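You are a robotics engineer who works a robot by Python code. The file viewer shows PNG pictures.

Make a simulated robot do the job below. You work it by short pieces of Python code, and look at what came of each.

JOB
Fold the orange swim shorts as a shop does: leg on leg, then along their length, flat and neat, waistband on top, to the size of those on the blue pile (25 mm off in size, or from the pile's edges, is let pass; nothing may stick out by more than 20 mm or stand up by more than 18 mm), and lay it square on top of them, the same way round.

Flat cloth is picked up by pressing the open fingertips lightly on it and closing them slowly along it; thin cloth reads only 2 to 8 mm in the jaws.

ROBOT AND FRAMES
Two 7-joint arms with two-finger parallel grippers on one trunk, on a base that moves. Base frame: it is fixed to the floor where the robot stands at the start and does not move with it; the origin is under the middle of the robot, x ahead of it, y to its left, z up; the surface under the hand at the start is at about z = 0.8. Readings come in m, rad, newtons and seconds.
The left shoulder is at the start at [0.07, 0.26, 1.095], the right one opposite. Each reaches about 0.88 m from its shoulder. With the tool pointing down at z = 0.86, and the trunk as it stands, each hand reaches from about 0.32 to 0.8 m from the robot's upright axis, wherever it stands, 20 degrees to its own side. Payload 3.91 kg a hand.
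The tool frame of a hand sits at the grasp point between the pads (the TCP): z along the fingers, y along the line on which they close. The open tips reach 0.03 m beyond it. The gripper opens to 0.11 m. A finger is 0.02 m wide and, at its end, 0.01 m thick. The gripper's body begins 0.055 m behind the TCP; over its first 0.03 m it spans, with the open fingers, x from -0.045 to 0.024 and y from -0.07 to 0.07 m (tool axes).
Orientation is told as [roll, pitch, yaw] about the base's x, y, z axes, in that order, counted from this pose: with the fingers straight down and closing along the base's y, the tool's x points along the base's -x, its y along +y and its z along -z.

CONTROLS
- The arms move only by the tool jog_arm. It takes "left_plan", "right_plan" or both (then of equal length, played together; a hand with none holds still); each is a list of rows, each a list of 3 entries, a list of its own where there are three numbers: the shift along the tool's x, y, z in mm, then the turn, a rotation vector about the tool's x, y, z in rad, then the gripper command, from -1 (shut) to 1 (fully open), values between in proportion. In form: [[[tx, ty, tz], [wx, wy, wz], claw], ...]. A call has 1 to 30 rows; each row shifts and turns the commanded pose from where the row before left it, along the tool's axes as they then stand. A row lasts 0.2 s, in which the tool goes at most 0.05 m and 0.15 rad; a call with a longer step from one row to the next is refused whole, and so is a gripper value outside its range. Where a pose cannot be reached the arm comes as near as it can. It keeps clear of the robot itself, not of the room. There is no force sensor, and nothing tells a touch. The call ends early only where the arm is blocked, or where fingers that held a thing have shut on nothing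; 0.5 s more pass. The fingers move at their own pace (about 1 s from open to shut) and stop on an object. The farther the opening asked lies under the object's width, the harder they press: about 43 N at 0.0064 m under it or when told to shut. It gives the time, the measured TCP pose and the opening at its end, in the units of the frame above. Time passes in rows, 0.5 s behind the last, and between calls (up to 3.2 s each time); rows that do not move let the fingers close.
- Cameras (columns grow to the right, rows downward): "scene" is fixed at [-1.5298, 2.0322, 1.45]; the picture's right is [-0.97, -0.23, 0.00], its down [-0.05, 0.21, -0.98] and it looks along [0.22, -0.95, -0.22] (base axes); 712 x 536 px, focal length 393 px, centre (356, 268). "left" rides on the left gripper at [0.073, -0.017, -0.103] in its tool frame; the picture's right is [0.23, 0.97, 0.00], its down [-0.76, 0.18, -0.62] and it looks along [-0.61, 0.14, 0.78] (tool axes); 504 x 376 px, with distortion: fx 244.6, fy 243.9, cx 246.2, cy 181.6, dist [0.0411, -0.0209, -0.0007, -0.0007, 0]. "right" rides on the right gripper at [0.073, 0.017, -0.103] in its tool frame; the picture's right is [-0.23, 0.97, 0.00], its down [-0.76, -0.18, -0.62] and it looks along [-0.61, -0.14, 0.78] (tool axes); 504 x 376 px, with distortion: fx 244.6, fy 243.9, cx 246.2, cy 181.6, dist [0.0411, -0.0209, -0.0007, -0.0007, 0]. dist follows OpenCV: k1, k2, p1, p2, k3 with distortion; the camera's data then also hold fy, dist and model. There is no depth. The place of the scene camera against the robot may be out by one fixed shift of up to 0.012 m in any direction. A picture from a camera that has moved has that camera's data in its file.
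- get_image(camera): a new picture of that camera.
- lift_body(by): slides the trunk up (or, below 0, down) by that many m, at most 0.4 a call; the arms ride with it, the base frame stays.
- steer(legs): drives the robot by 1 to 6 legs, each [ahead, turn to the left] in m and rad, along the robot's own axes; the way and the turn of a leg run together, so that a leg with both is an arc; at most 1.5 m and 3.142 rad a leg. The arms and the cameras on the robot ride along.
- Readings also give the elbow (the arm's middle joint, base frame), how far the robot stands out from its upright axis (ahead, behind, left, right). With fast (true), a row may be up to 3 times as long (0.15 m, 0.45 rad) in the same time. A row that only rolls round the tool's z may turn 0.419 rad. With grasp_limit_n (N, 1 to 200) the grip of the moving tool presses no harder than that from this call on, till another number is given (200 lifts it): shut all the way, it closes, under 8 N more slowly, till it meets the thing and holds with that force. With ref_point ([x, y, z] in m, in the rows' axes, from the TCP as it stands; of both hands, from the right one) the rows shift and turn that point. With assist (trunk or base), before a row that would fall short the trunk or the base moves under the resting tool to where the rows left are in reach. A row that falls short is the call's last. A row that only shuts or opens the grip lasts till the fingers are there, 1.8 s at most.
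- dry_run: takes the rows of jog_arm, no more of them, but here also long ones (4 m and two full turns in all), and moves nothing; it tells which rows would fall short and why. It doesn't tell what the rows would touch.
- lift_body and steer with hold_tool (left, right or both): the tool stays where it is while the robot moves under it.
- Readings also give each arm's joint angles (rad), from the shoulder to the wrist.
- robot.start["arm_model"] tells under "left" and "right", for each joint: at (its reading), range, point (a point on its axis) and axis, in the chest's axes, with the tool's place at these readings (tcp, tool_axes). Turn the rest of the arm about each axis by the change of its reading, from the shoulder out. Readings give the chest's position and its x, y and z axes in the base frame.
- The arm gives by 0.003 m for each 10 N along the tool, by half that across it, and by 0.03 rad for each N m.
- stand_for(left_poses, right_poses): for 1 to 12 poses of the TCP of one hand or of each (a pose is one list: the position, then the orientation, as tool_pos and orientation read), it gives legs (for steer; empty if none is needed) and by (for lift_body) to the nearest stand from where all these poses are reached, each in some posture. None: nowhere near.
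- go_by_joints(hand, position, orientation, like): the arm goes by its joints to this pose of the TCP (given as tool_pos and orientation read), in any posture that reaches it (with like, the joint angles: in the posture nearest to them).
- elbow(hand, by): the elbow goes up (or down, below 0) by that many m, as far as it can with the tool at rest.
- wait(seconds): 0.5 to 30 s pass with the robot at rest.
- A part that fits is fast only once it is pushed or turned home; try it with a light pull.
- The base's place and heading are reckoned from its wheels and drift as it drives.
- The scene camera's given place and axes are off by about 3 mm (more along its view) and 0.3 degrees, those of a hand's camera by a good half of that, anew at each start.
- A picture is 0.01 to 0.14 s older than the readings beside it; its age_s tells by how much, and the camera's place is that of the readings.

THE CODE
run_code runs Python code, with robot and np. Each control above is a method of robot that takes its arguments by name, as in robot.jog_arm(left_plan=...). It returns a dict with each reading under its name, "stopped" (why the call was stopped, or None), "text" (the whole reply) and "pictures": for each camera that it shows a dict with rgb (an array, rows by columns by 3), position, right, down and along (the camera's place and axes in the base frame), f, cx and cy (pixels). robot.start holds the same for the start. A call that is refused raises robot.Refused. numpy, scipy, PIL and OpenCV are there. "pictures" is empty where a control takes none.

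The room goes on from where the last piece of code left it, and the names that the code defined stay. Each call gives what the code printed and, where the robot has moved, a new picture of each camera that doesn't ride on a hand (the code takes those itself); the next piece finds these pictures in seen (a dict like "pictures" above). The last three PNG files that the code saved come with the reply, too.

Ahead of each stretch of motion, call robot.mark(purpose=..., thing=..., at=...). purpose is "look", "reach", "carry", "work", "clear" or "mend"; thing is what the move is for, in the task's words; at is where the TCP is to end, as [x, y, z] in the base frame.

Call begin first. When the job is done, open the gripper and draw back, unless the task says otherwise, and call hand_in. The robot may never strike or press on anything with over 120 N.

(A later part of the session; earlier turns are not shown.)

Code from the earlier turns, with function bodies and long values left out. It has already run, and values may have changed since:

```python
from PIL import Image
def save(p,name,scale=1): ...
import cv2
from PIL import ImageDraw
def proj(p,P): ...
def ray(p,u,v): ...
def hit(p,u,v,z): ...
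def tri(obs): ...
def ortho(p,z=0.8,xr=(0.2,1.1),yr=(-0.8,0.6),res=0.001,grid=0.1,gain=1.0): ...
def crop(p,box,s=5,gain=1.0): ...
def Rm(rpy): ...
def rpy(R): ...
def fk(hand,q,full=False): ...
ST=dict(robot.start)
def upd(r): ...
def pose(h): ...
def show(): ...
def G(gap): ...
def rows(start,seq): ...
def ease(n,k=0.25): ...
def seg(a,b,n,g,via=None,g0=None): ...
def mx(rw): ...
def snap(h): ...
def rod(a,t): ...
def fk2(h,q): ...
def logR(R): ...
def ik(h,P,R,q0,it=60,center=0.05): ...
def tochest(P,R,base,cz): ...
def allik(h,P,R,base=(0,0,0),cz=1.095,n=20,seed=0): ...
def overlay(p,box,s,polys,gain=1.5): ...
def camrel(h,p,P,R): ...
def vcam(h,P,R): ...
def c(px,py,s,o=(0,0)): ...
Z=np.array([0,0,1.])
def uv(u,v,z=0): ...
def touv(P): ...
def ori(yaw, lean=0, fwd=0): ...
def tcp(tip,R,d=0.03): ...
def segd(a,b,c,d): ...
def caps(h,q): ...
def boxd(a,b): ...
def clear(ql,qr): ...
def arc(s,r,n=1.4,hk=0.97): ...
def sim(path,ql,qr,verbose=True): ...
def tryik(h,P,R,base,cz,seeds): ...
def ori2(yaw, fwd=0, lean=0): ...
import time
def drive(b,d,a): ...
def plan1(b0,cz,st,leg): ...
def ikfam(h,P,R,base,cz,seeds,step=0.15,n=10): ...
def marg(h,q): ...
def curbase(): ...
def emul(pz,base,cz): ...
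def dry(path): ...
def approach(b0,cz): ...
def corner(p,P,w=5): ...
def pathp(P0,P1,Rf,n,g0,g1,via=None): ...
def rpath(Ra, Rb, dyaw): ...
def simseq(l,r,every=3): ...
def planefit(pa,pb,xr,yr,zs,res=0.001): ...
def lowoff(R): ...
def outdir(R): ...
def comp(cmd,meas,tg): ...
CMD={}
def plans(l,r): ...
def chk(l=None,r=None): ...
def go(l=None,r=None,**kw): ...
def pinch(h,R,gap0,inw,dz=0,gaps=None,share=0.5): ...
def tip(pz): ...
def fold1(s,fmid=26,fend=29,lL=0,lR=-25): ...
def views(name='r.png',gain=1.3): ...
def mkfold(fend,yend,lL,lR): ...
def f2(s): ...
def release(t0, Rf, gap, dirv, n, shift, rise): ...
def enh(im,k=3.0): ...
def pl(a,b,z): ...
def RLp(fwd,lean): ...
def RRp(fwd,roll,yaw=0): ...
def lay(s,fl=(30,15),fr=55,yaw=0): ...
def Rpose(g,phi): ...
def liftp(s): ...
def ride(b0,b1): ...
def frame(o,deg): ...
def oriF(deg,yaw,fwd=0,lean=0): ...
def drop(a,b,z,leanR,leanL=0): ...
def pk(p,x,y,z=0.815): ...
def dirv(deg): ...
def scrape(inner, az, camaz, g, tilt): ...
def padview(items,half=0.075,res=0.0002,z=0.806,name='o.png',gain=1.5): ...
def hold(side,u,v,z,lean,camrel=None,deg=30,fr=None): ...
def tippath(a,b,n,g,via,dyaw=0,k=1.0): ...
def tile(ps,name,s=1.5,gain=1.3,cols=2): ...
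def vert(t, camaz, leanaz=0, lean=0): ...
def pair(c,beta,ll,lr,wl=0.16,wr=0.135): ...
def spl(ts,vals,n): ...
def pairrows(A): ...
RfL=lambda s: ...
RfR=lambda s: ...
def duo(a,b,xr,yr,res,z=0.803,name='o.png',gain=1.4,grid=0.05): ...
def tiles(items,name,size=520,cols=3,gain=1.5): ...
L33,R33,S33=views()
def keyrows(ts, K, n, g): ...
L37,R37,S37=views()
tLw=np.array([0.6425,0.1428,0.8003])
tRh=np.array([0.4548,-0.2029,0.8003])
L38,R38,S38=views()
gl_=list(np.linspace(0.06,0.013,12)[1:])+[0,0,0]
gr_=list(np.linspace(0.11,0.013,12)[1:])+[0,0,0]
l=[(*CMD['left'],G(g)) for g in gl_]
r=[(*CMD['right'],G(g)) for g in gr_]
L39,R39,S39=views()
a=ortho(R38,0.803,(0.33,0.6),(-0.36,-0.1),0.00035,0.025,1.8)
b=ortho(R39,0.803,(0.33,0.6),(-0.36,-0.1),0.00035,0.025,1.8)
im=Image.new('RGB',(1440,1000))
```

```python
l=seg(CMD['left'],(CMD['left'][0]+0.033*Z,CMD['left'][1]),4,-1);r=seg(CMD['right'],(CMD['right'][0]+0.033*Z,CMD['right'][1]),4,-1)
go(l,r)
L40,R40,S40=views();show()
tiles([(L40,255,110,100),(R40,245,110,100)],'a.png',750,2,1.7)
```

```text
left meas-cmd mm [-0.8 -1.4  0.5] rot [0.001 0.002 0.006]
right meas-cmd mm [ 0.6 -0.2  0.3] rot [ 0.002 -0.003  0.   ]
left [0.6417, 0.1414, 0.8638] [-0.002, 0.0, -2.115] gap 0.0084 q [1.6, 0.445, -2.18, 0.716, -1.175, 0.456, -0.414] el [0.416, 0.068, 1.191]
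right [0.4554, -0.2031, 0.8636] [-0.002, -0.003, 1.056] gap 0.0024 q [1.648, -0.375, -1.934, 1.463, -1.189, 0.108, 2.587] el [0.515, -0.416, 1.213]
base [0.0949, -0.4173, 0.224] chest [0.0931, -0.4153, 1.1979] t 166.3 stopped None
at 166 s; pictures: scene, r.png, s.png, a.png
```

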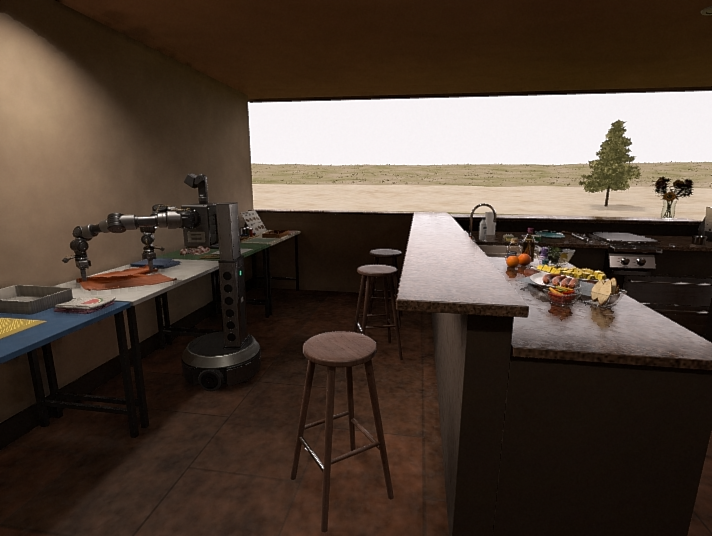

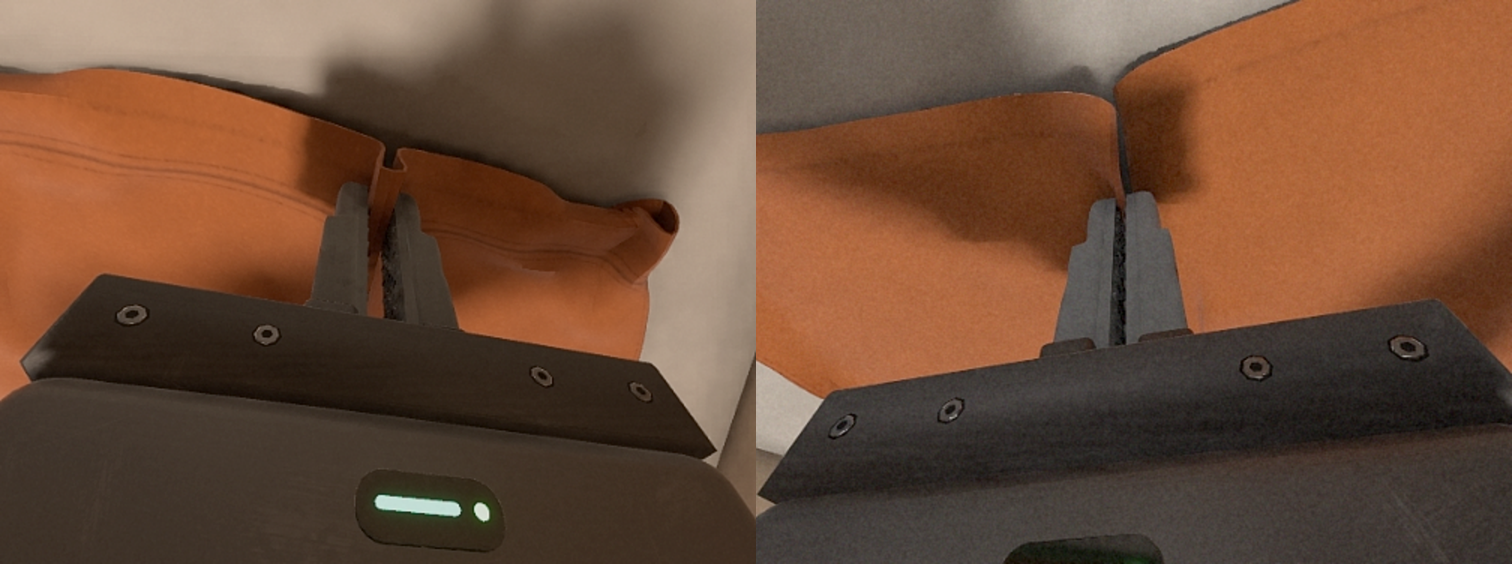

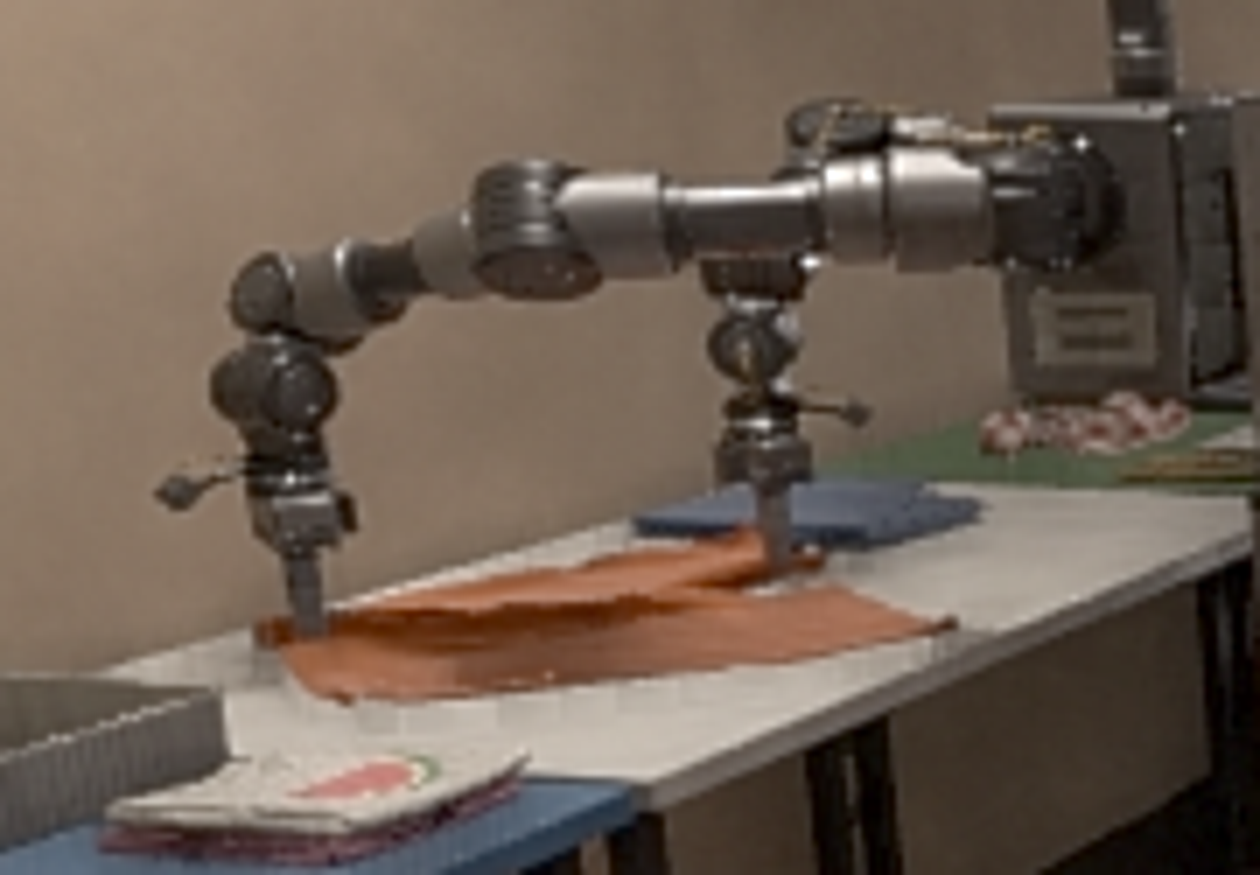

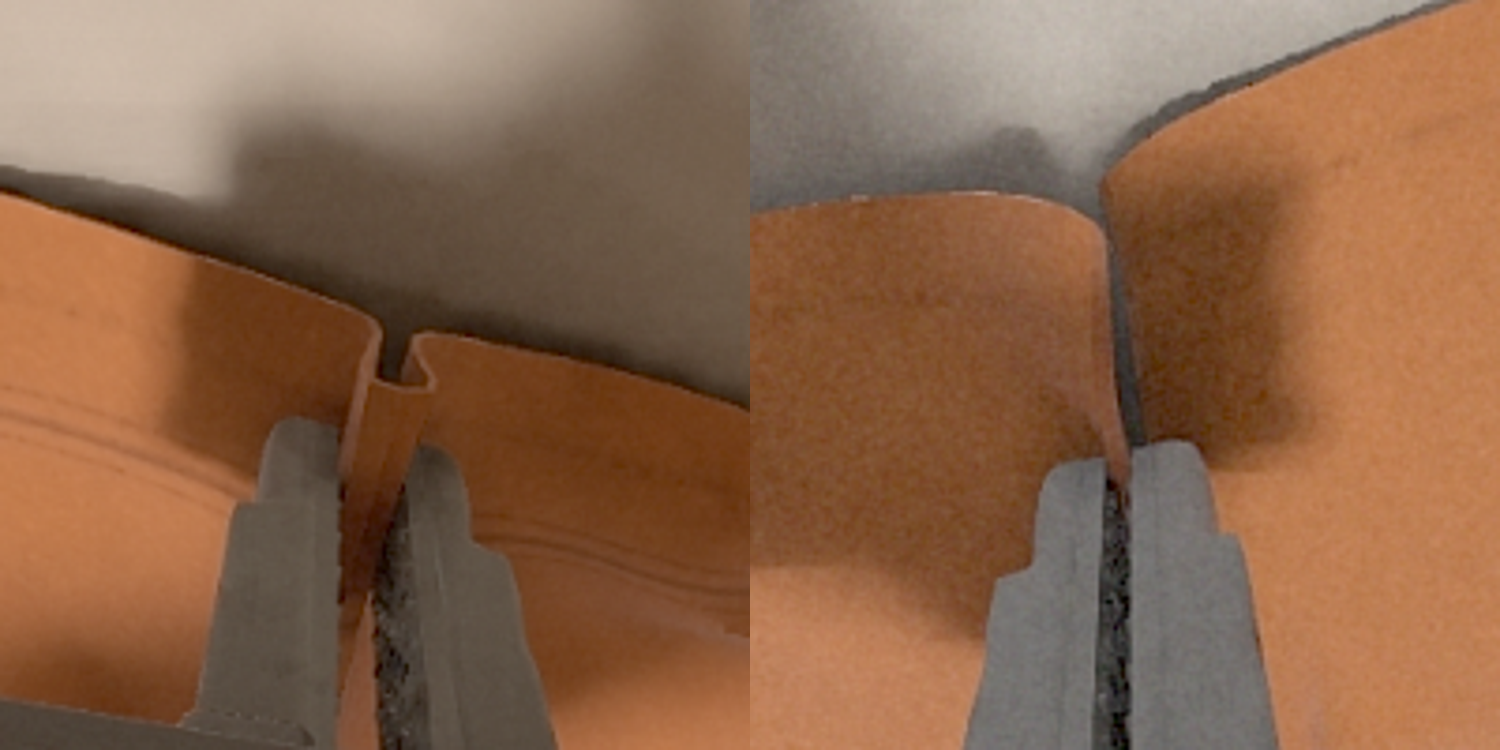

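```python
crop(R40,(170,20,330,160),9,2.0).save('a.png')
a=ortho(R39,0.803,(0.33,0.6),(-0.36,-0.1),0.00035,0.025,1.8);b=ortho(R40,0.803,(0.33,0.6),(-0.36,-0.1),0.00035,0.025,1.8)
im=Image.new('RGB',(a.width*2,a.height));im.paste(a,(0,0));im.paste(b,(a.width,0));im.save('o.png')
crop(S40,(110,255,185,290),19,1.6).save('b.png')
```

```text
at 166 s; pictures: a.png, o.png, b.png
```

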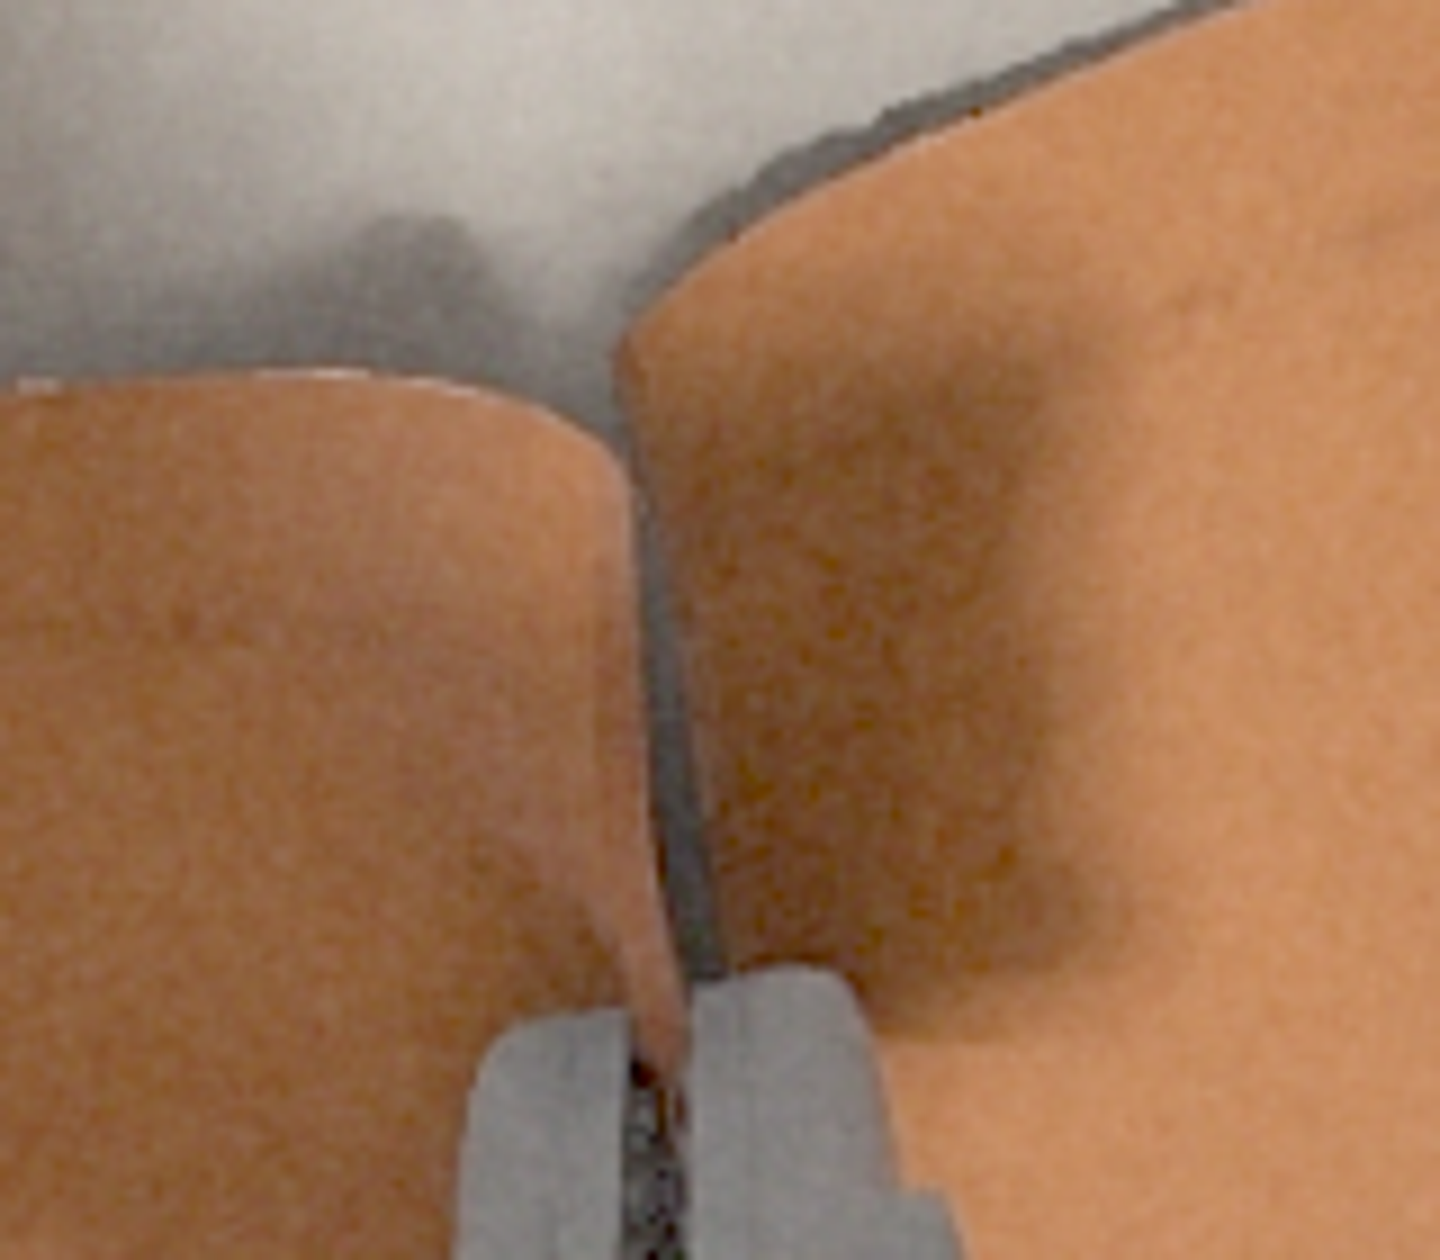

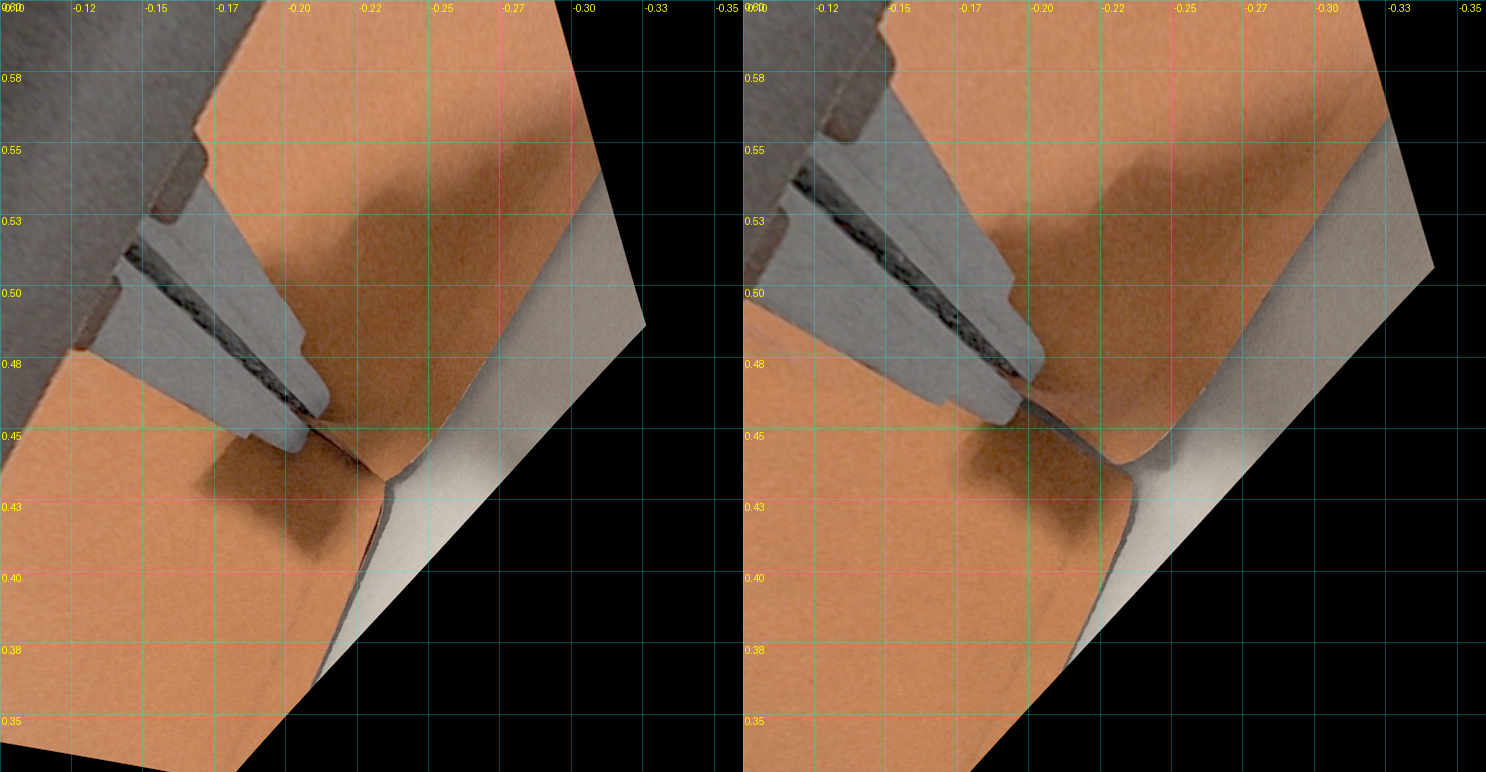

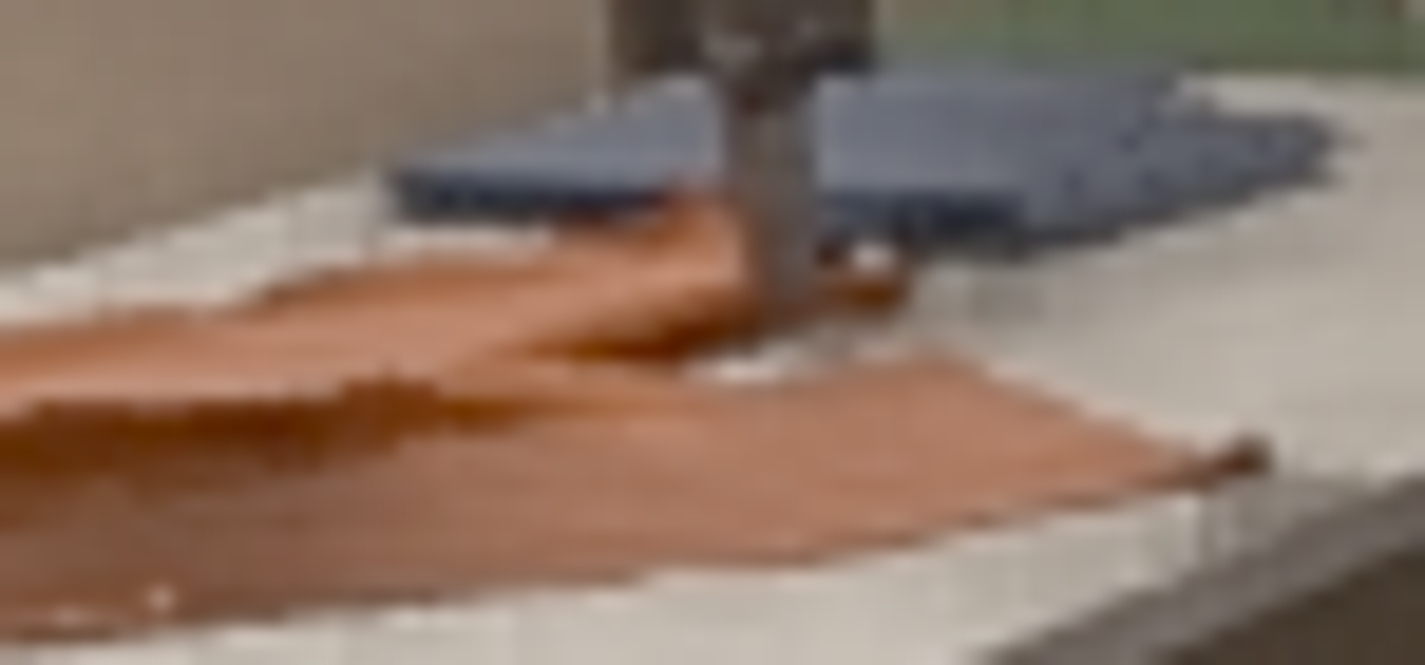

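```python
from scipy.spatial import Delaunay
import scipy.sparse as sp, scipy.sparse.linalg as spla
def inpoly(P,poly):
    return np.array([cv2.pointPolygonTest((poly*1000).astype(np.float32),(float(x*1000),float(y*1000)),True)/1000 for x,y in P])
HP=np.array([(0,0),(0.195,0),(0.197,0.045),(0.25,0.15),(0.297,0.27),(0.324,0.44),(0.036,0.475),(0.016,0.31),(0,0.29)])
def mkmesh(h=0.018):
    Bd=[]
    for a,b in zip(HP,np.roll(HP,-1,0)):
        n=max(1,int(round(np.linalg.norm(b-a)/h)));Bd+=[a+(b-a)*i/n for i in range(n)]
    I=np.array([((i+0.5*(j%2))*h,j*h*0.866) for i in range(25) for j in range(35)]);I=I[inpoly(I,HP)>0.55*h]
    P=np.vstack([Bd,I]);T=Delaunay(P).simplices;T=T[inpoly(P[T].mean(1),HP)>0.001]
    n=len(P);mir=np.arange(n);k=np.where(P[:,0]>1e-9)[0];mir[k]=n+np.arange(len(k))
    return np.vstack([P,P[k]*[-1,1]]),np.vstack([T,mir[T][:,::-1]])
MP,MT=mkmesh()
class Cloth:
    def __init__(s,c=0.035,dt=0.01,ks=3000):
        P,T=MP,MT;n=len(P);s.dt=dt
        cr=lambda u,v:u[...,0]*v[...,1]-u[...,1]*v[...,0]
        A=0.5*np.abs(cr(P[T[:,1]]-P[T[:,0]],P[T[:,2]]-P[T[:,0]]));s.m=np.zeros(n);np.add.at(s.m,T.ravel(),np.repeat(A/3,3))
        ed={}
        for t,(a,b,c_) in enumerate(T):
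            for i,j,k in((a,b,c_),(b,c_,a),(c_,a,b)):ed.setdefault((min(i,j),max(i,j)),[]).append((k,t))
        s.E=np.array(list(ed));s.L=np.linalg.norm(P[s.E[:,0]]-P[s.E[:,1]],axis=1)
        cot=lambda u,v:u@v/abs(cr(u,v));R_,C_,V_=[],[],[];r=0
        for (i,j),o in ed.items():
            if len(o)<2:continue
            k,l=o[0][0],o[1][0];e0=P[j]-P[i]
            c01,c02,c03,c04=cot(e0,P[k]-P[i]),cot(e0,P[l]-P[i]),cot(-e0,P[k]-P[j]),cot(-e0,P[l]-P[j])
            w=np.sqrt(1/(A[o[0][1]]+A[o[1][1]]));R_+=[r]*4;C_+=[i,j,k,l];V_+=list(w*np.array([c03+c04,c01+c02,-c01-c03,-c02-c04]));r+=1
        K=sp.csr_matrix((V_,(R_,C_)),shape=(r,n));s.Q=9.81*c**3*(K.T@K)
        m=len(s.E);s.D=sp.csr_matrix((np.r_[np.ones(m),-np.ones(m)],(np.r_[np.arange(m),np.arange(m)],np.r_[s.E[:,0],s.E[:,1]])),shape=(m,n));s.ks=ks*0.05
    def pins(s,idx):
        s.idx=np.array(idx);w=np.zeros(len(MP));w[s.idx]=2000;s.w=w
        s.lu=spla.splu((sp.diags(s.m/s.dt**2+w)+s.Q+s.ks*s.D.T@s.D).tocsc())
    def step(s,tgt,fix,it=12):
        y=s.x+s.dt*s.v*0.94+[0,0,-9.81*s.dt**2];x=y.copy();b0=(s.m/s.dt**2)[:,None]*y;b0[s.idx]+=2000*tgt;f=np.zeros_like(x)
        for _ in range(it):
            d=s.D@x;d*=(s.L/np.linalg.norm(d,axis=1))[:,None];x=s.lu.solve(b0+s.ks*(s.D.T@d)+f);x2=fix(x.copy());f+=(s.m/s.dt**2)[:,None]*(x2-x)*3
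        x=fix(x);s.v=(x-s.x)/s.dt;s.x=x
def drawmesh(xs,name,sc=700,views=((0,2),(1,2),(0,1))):
    W=Image.new('RGB',(480*len(views),480*len(xs)),'white');d=ImageDraw.Draw(W)
    for r,x in enumerate(xs):
        c0_=x.mean(0)
        for k,(i,j) in enumerate(views):
            o=3-i-j
            for t in MT[np.argsort(x[MT][:,:,o].mean(1)*(1 if o!=1 else -1))]:
                n=np.cross(x[t[1]]-x[t[0]],x[t[2]]-x[t[0]]);sh=0.45+0.55*abs(n[o])/np.linalg.norm(n)
                col=(240,130,50) if MP[t,0].mean()>0 else (90,140,240)
                d.polygon([(480*k+240+sc*(x[v,i]-c0_[i]),480*r+240-sc*(x[v,j]-c0_[j])) for v in t],fill=tuple(int(sh*q) for q in col))
    W.save(name)
# frame: x = toward the hems, y across, z up
def runhang(c,pitch):
    C=Cloth(c);idx=np.where((np.abs(MP[:,0])<0.026)&(MP[:,1]>0.01)&(MP[:,1]<0.045))[0];C.pins(idx);sg=np.sign(MP[:,0])
    C.x=np.c_[MP[:,1],MP[:,0],0.001+0.02*np.exp(-(MP[:,0]/0.02)**2)];C.v=0*C.x;x0=C.x[idx].copy()
    loc=np.c_[MP[idx,1]-0.028,sg[idx]*0.004,0.028-np.abs(MP[idx,0])]
    def fix(x):
        x[:,2]=np.maximum(x[:,2],0);x[:,1]=np.where(sg!=0,sg*np.maximum(sg*x[:,1],0.003),0);return x
    out=[]
    for k in range(420):
        s=np.clip((k-20)/280,0,1);s=s*s*(3-2*s);Rr=rod(np.array([0,1.,0]),np.radians(pitch)*s)
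        t=loc@Rr.T+[0.028+0.15*s,0,0.55*s];u=min(1,k/20);C.step(x0*(1-u)+t*u,fix)
        if k in(190,419):out.append(C.x.copy())
    return out,C
t0=time.time();o1,C1=runhang(0.035,50);o2,C2=runhang(0.025,50);print(time.time()-t0,len(MP))
drawmesh([o1[1],o2[1]],'a.png',750)
near=lambda a,d:np.argmin(np.linalg.norm(MP-[a,d],axis=1))
for o in(o1,o2):
    for a,d in((0,0.29),(0.022,0.36),(0.031,0.43),(0.07,0.43),(0.12,0.43),(0.324,0.44),(0.195,0)):print((a,d),o[1][near(a,d)].round(3),end=' ')
    print()
```

```text
2.474560499191284 891
(0, 0.29) [0.326 0.    0.32 ] (0.022, 0.36) [0.347 0.009 0.246] (0.031, 0.43) [0.373 0.004 0.176] (0.07, 0.43) [0.343 0.026 0.16 ] (0.12, 0.43) [0.302 0.051 0.136] (0.324, 0.44) [0.141 0.019 0.032] (0.195, 0) [0.026 0.004 0.474] 
(0, 0.29) [0.333 0.    0.322] (0.022, 0.36) [0.35  0.006 0.245] (0.031, 0.43) [0.378 0.007 0.176] (0.07, 0.43) [0.342 0.011 0.158] (0.12, 0.43) [0.295 0.01  0.132] (0.324, 0.44) [0.133 0.041 0.034] (0.195, 0) [0.03  0.003 0.464]
at 166 s; pictures: a.png
```

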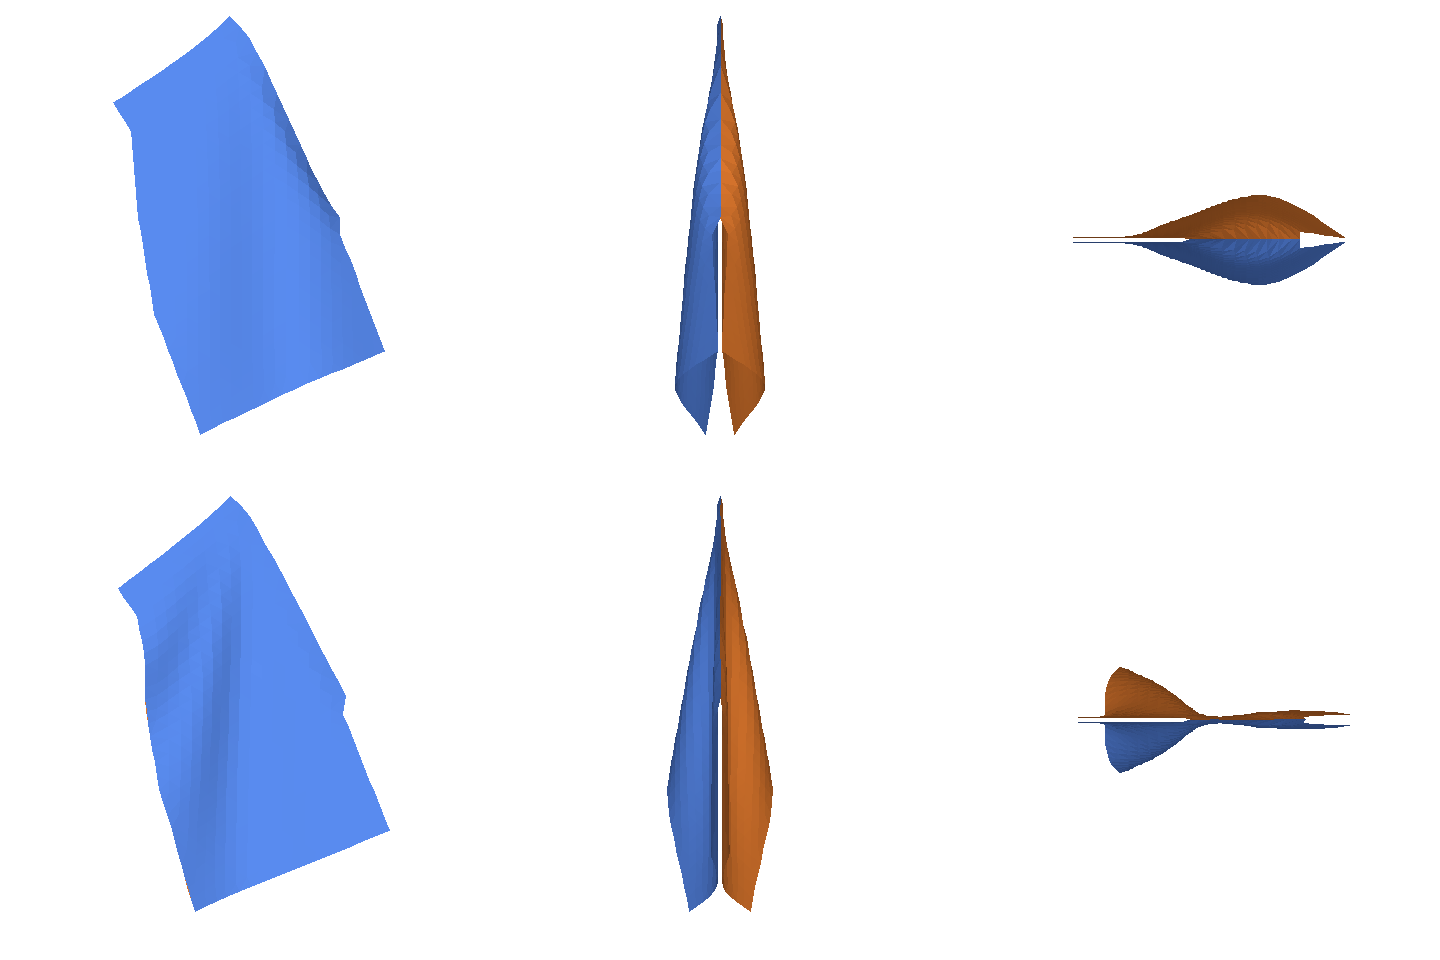

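```python
from scipy.optimize import minimize
def settle(C,x,tgt,ks=60,table=True,it=4000):
    sg=np.sign(MP[:,0]);kw=30
    def f(v):
        x=v.reshape(-1,3);d=C.D@x;n=np.linalg.norm(d,axis=1);e=n-C.L;Qx=C.Q@x
        E=0.5*ks*e@e+0.5*np.sum(x*Qx)+9.81*C.m@x[:,2];g=C.D.T@(ks*(e/n)[:,None]*d)+Qx;g[:,2]+=9.81*C.m
        p=x[C.idx]-tgt;E+=0.5*200*np.sum(p*p);g[C.idx]+=200*p
        w=np.minimum(0,sg*x[:,1]-0.003)*(sg!=0);E+=0.5*kw*w@w;g[:,1]+=kw*w*sg
        if table:w=np.minimum(0,x[:,2]);E+=0.5*kw*w@w;g[:,2]+=kw*w
        return E,g.ravel()
    r=minimize(f,x.ravel(),jac=True,method='L-BFGS-B',options=dict(maxiter=it,maxfun=2*it,maxcor=20,ftol=1e-14,gtol=1e-8));return r.x.reshape(-1,3)
t0=time.time();xs=[]
for c in (0.035,0.025,0.018):
    C=Cloth(c);idx=C1.idx;C.idx=idx;sg=np.sign(MP[:,0]);loc=np.c_[MP[idx,1]-0.028,sg[idx]*0.004,0.028-np.abs(MP[idx,0])]
    t=loc@rod(np.array([0,1.,0]),np.radians(55)).T+[0.178,0,0.55]
    x=settle(C,o1[1],t,ks=300,it=5000);xs.append(x)
    for a,d in((0,0.29),(0.022,0.36),(0.031,0.43),(0.07,0.43),(0.12,0.43),(0.324,0.44),(0.195,0)):print((a,d),x[near(a,d)].round(3),end=' ')
    print(time.time()-t0)
drawmesh(xs,'a.png',750)
```

```text
(0, 0.29) [ 0.326 -0.     0.324] (0.022, 0.36) [0.347 0.01  0.25 ] (0.031, 0.43) [0.373 0.005 0.18 ] (0.07, 0.43) [0.343 0.027 0.165] (0.12, 0.43) [0.301 0.051 0.14 ] (0.324, 0.44) [0.141 0.017 0.035] (0.195, 0) [0.024 0.003 0.477] 0.8210372924804688
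(0, 0.29) [ 0.322 -0.     0.32 ] (0.022, 0.36) [0.337 0.005 0.243] (0.031, 0.43) [0.361 0.003 0.174] (0.07, 0.43) [0.327 0.018 0.158] (0.12, 0.43) [0.28  0.031 0.134] (0.324, 0.44) [0.113 0.012 0.038] (0.195, 0) [0.23  0.105 0.433] 2.638810634613037
(0, 0.29) [0.309 0.    0.313] (0.022, 0.36) [0.316 0.003 0.235] (0.031, 0.43) [0.335 0.003 0.163] (0.07, 0.43) [0.301 0.02  0.151] (0.12, 0.43) [0.259 0.049 0.133] (0.324, 0.44) [0.104 0.017 0.04 ] (0.195, 0) [0.268 0.004 0.427] 4.513946771621704
at 166 s; pictures: a.png
```

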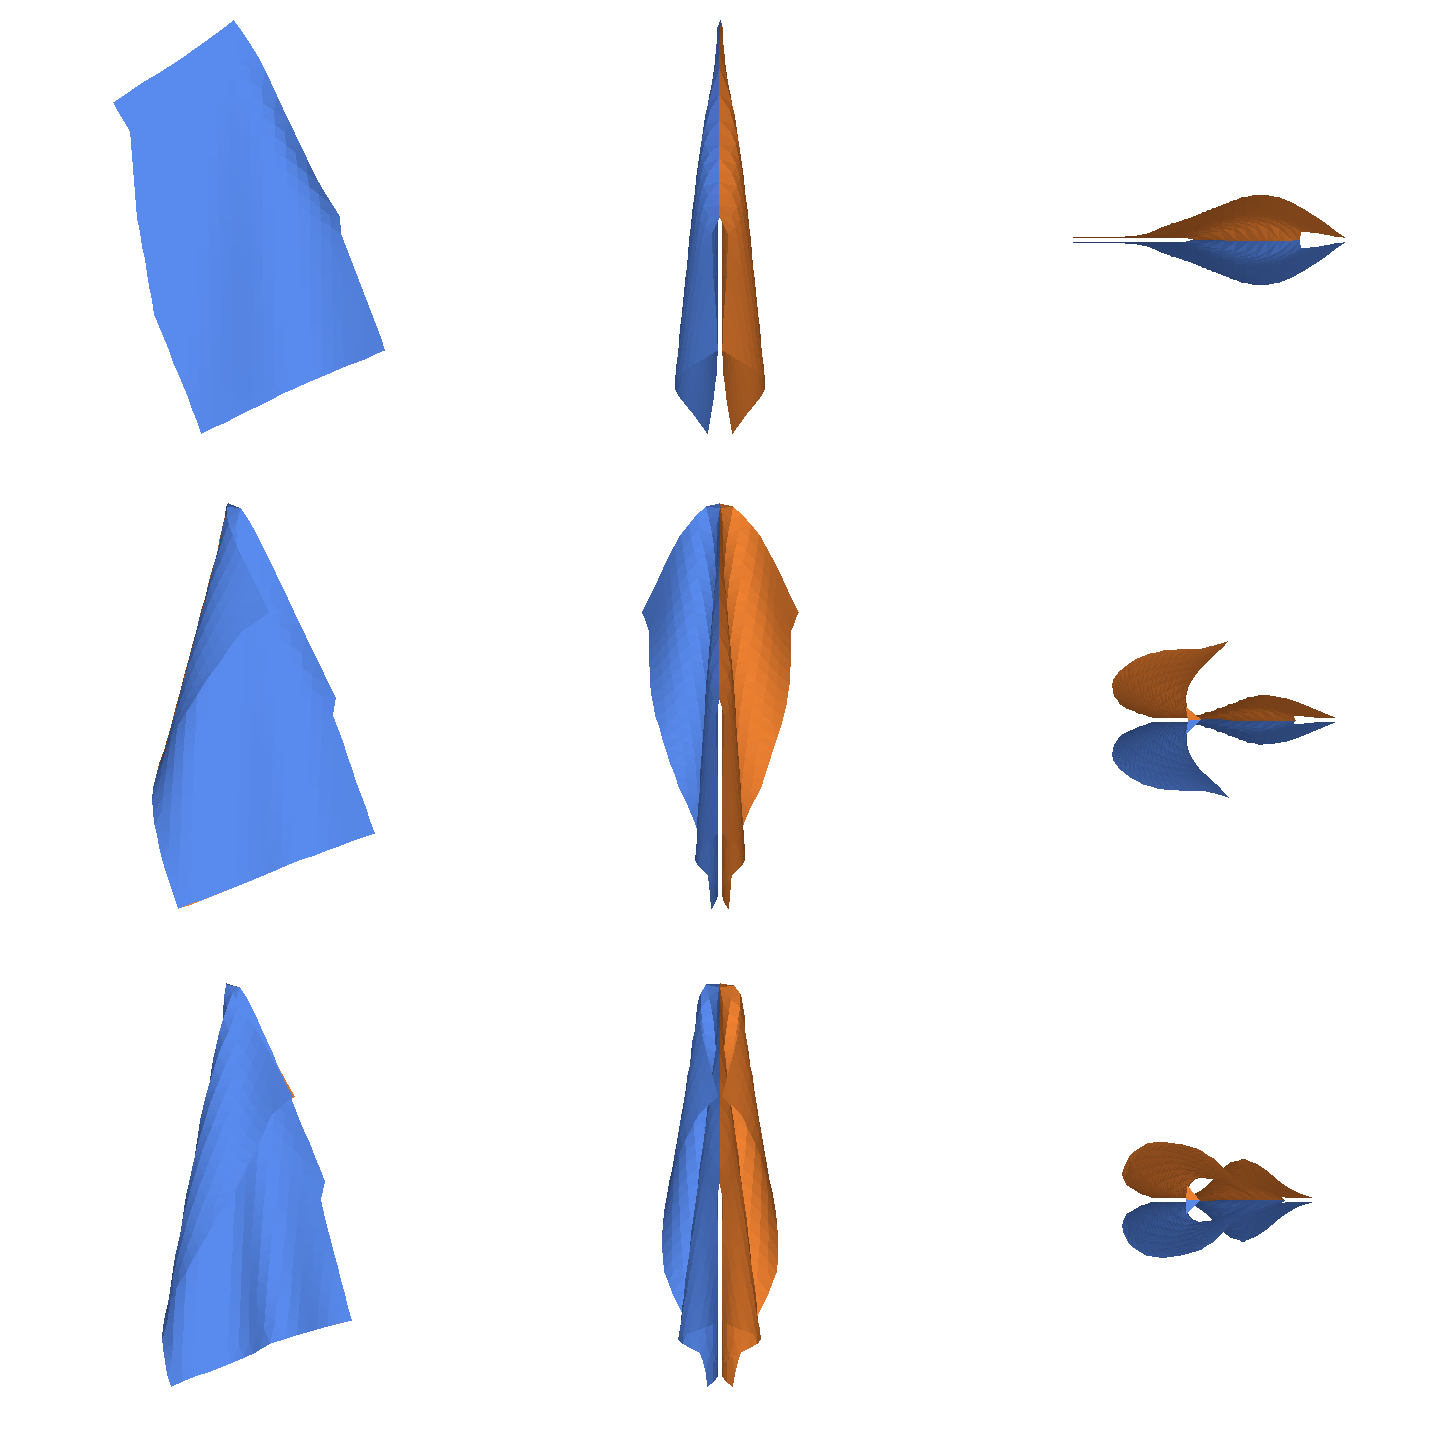

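```python
b=curbase();ql,qr=ST['left_joint angles'],ST['right_joint angles']
for cz in (1.2,):
    P=[('now',pose('left'),pose('right')),
       ('mid',vert((0.655,0.14,1.05),59,59,25),vert((0.47,-0.19,0.92),240,60,30)),
       ('wait',vert((0.66,0.13,1.29),60,60,50),vert((0.51,-0.135,0.965),240,60,55)),
       ('grip',vert((0.66,0.13,1.29),60,60,50),vert((0.575,-0.02,0.91),240,60,62)),
       ('t1',vert((0.61,0.07,1.25),68,68,30),vert((0.49,-0.22,1.02),248,68,40)),
       ('t2',vert((0.52,-0.03,1.19),82,60,8),vert((0.47,-0.41,1.11),262,100,15)),
       ('t3',vert((0.42,-0.15,1.14),94,184,15),vert((0.44,-0.545,1.115),274,184,20)),
       ('l1',vert((0.55,-0.14,0.965),94,184,12),vert((0.565,-0.54,0.985),274,184,15)),
       ('end',vert((0.74,-0.125,0.815),94,184,0),vert((0.75,-0.525,0.845),274,184,3))]
    sim([(n,b,cz,l_,r_) for n,l_,r_ in P],ql,qr)
    print(dry([(n,b,1.197,l_,r_) for n,l_,r_ in P[1:]]))
for nm,p,pts in(('R33',R33,[(972-756,233),(1221-756,68),(1224-756,30)]),):
    for u,v in pts:print([hit(p,u/1.5,v/1.5,z).round(4) for z in(0.82,0.83)])
```

```text
now L 0.000 0.00 [ 1.56  0.45 -2.06  0.65 -1.25  0.38 -0.5 ] R 0.000 0.00 [ 1.59 -0.37 -1.86  1.43 -1.28  0.05  2.55] arm 0.146 chest 0.170
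mid L 0.000 0.00 [ 2.06  0.55 -2.14  1.31 -1.35  0.04 -0.07] R 0.000 0.00 [ 1.68 -0.17 -1.74  1.95 -1.2  -0.47  2.83] arm 0.200 chest 0.142
wait L 0.000 0.00 [ 2.46  0.33 -2.32  1.31 -1.45  0.01 -0.03] R 0.000 0.00 [ 1.37 -0.06 -1.51  1.95 -1.11 -1.    2.39] arm 0.219 chest 0.150
grip L 0.000 0.00 [ 2.46  0.33 -2.32  1.31 -1.45  0.01 -0.03] R 0.000 0.00 [ 1.13 -0.16 -1.56  1.41 -0.26 -0.84  1.44] arm 0.252 chest 0.205
t1 L 0.000 0.00 [ 2.52  0.26 -2.43  1.35 -1.45  0.46  0.12] R 0.000 0.00 [ 1.84  0.06 -1.64  2.18 -1.09 -0.45  2.7 ] arm 0.224 chest 0.149
t2 L 0.000 0.00 [ 2.57  0.46 -2.23  1.78 -1.35  0.68  0.73] R 0.000 0.00 [ 2.21  0.45 -1.61  2.3  -1.07  0.47  2.4 ] arm 0.252 chest 0.139
t3 L 0.000 0.00 [ 2.44  0.43 -1.99  2.06 -1.23  0.93  1.4 ] R 0.000 0.00 [ 2.31  0.63 -1.79  2.32 -1.18  0.93  1.95] arm 0.252 chest 0.120
l1 L 0.000 0.00 [ 1.99  0.28 -2.12  1.65 -1.21  0.56  1.15] R 0.000 0.00 [ 2.05  0.55 -2.05  1.99 -1.22  0.54  1.55] arm 0.252 chest 0.235
end L 0.000 0.00 [ 1.51 -0.17 -2.55  0.41 -0.98  0.82  0.72] R 0.000 0.00 [ 1.66  0.36 -2.05  1.18 -1.21  0.29  1.  ] arm 0.252 chest 0.240
every row is in reach
[array([ 0.791, -0.357,  0.82 ]), array([ 0.782, -0.361,  0.83 ])]
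[array([ 0.51 , -0.384,  0.82 ]), array([ 0.51 , -0.387,  0.83 ])]
[array([ 0.5  , -0.405,  0.82 ]), array([ 0.501, -0.408,  0.83 ])]
at 166 s; pictures: scene
```

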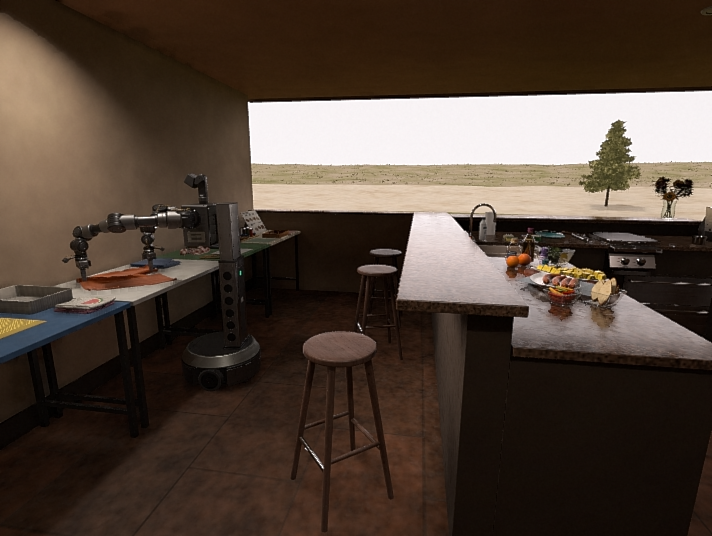

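```python
tl=tip(CMD['left']);tr=tip(CMD['right'])
KL=[[*tl,58.5,60,0],[*(tl+[0.001,0,0.02]),58.5,60,2],[0.655,0.14,1.06,59,60,26],[0.66,0.132,1.25,60,60,46],[0.66,0.13,1.29,60,60,50]]
KR=[[*tr,240.5,60,0],[*(tr+[0.017,-0.01,0.006]),240.5,60,1],[0.48,-0.195,0.915,240,60,28],[0.505,-0.145,0.96,240,60,50],[0.51,-0.135,0.965,240,60,55]]
ts=[0,3,10,16,19]
l=keyrows(ts,KL,19,-1);r=keyrows(ts,KR,19,[-1,G(0.03),G(0.06)]+[G(0.1)]*16)
print(mx(rows(CMD['left'],l)),mx(rows(CMD['right'],r)))
if chk(l,r):
    robot.mark(purpose='work',thing='orange swim shorts',at=[float(v) for v in l[-1][0]])
    go(l,r)
L41,R41,S41=views();show()
crop(S41,(40,150,200,310),7,1.5).save('s.png')
crop(R41,(80,0,420,230),4,1.6).save('a.png')
```

```text
(np.float64(35.33156857542558), np.float64(0.07359545162576285)) (np.float64(12.741955462172987), np.float64(0.08624703647082606))
every row is in reach
left meas-cmd mm [-0.809 -1.298  0.716] rot [0.002 0.001 0.001]
right meas-cmd mm [ 0.887 -0.318  0.493] rot [-0.001 -0.002 -0.001]
left [0.6477, 0.1088, 1.31] [-0.003, 0.874, -2.096] gap 0.0084 q [2.477, 0.304, -2.368, 1.314, -1.415, 0.047, -0.023] el [0.321, -0.002, 1.472]
right [0.4986, -0.1566, 0.9827] [-0.004, -0.96, 1.049] gap 0.0999 q [1.7, -0.115, -1.852, 1.976, -0.831, -0.89, 2.621] el [0.564, -0.5, 1.236]
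base [0.0949, -0.4173, 0.224] chest [0.0932, -0.4154, 1.1968] t 170.8 stopped None
at 172 s; pictures: scene, r.png, s.png, a.png
```

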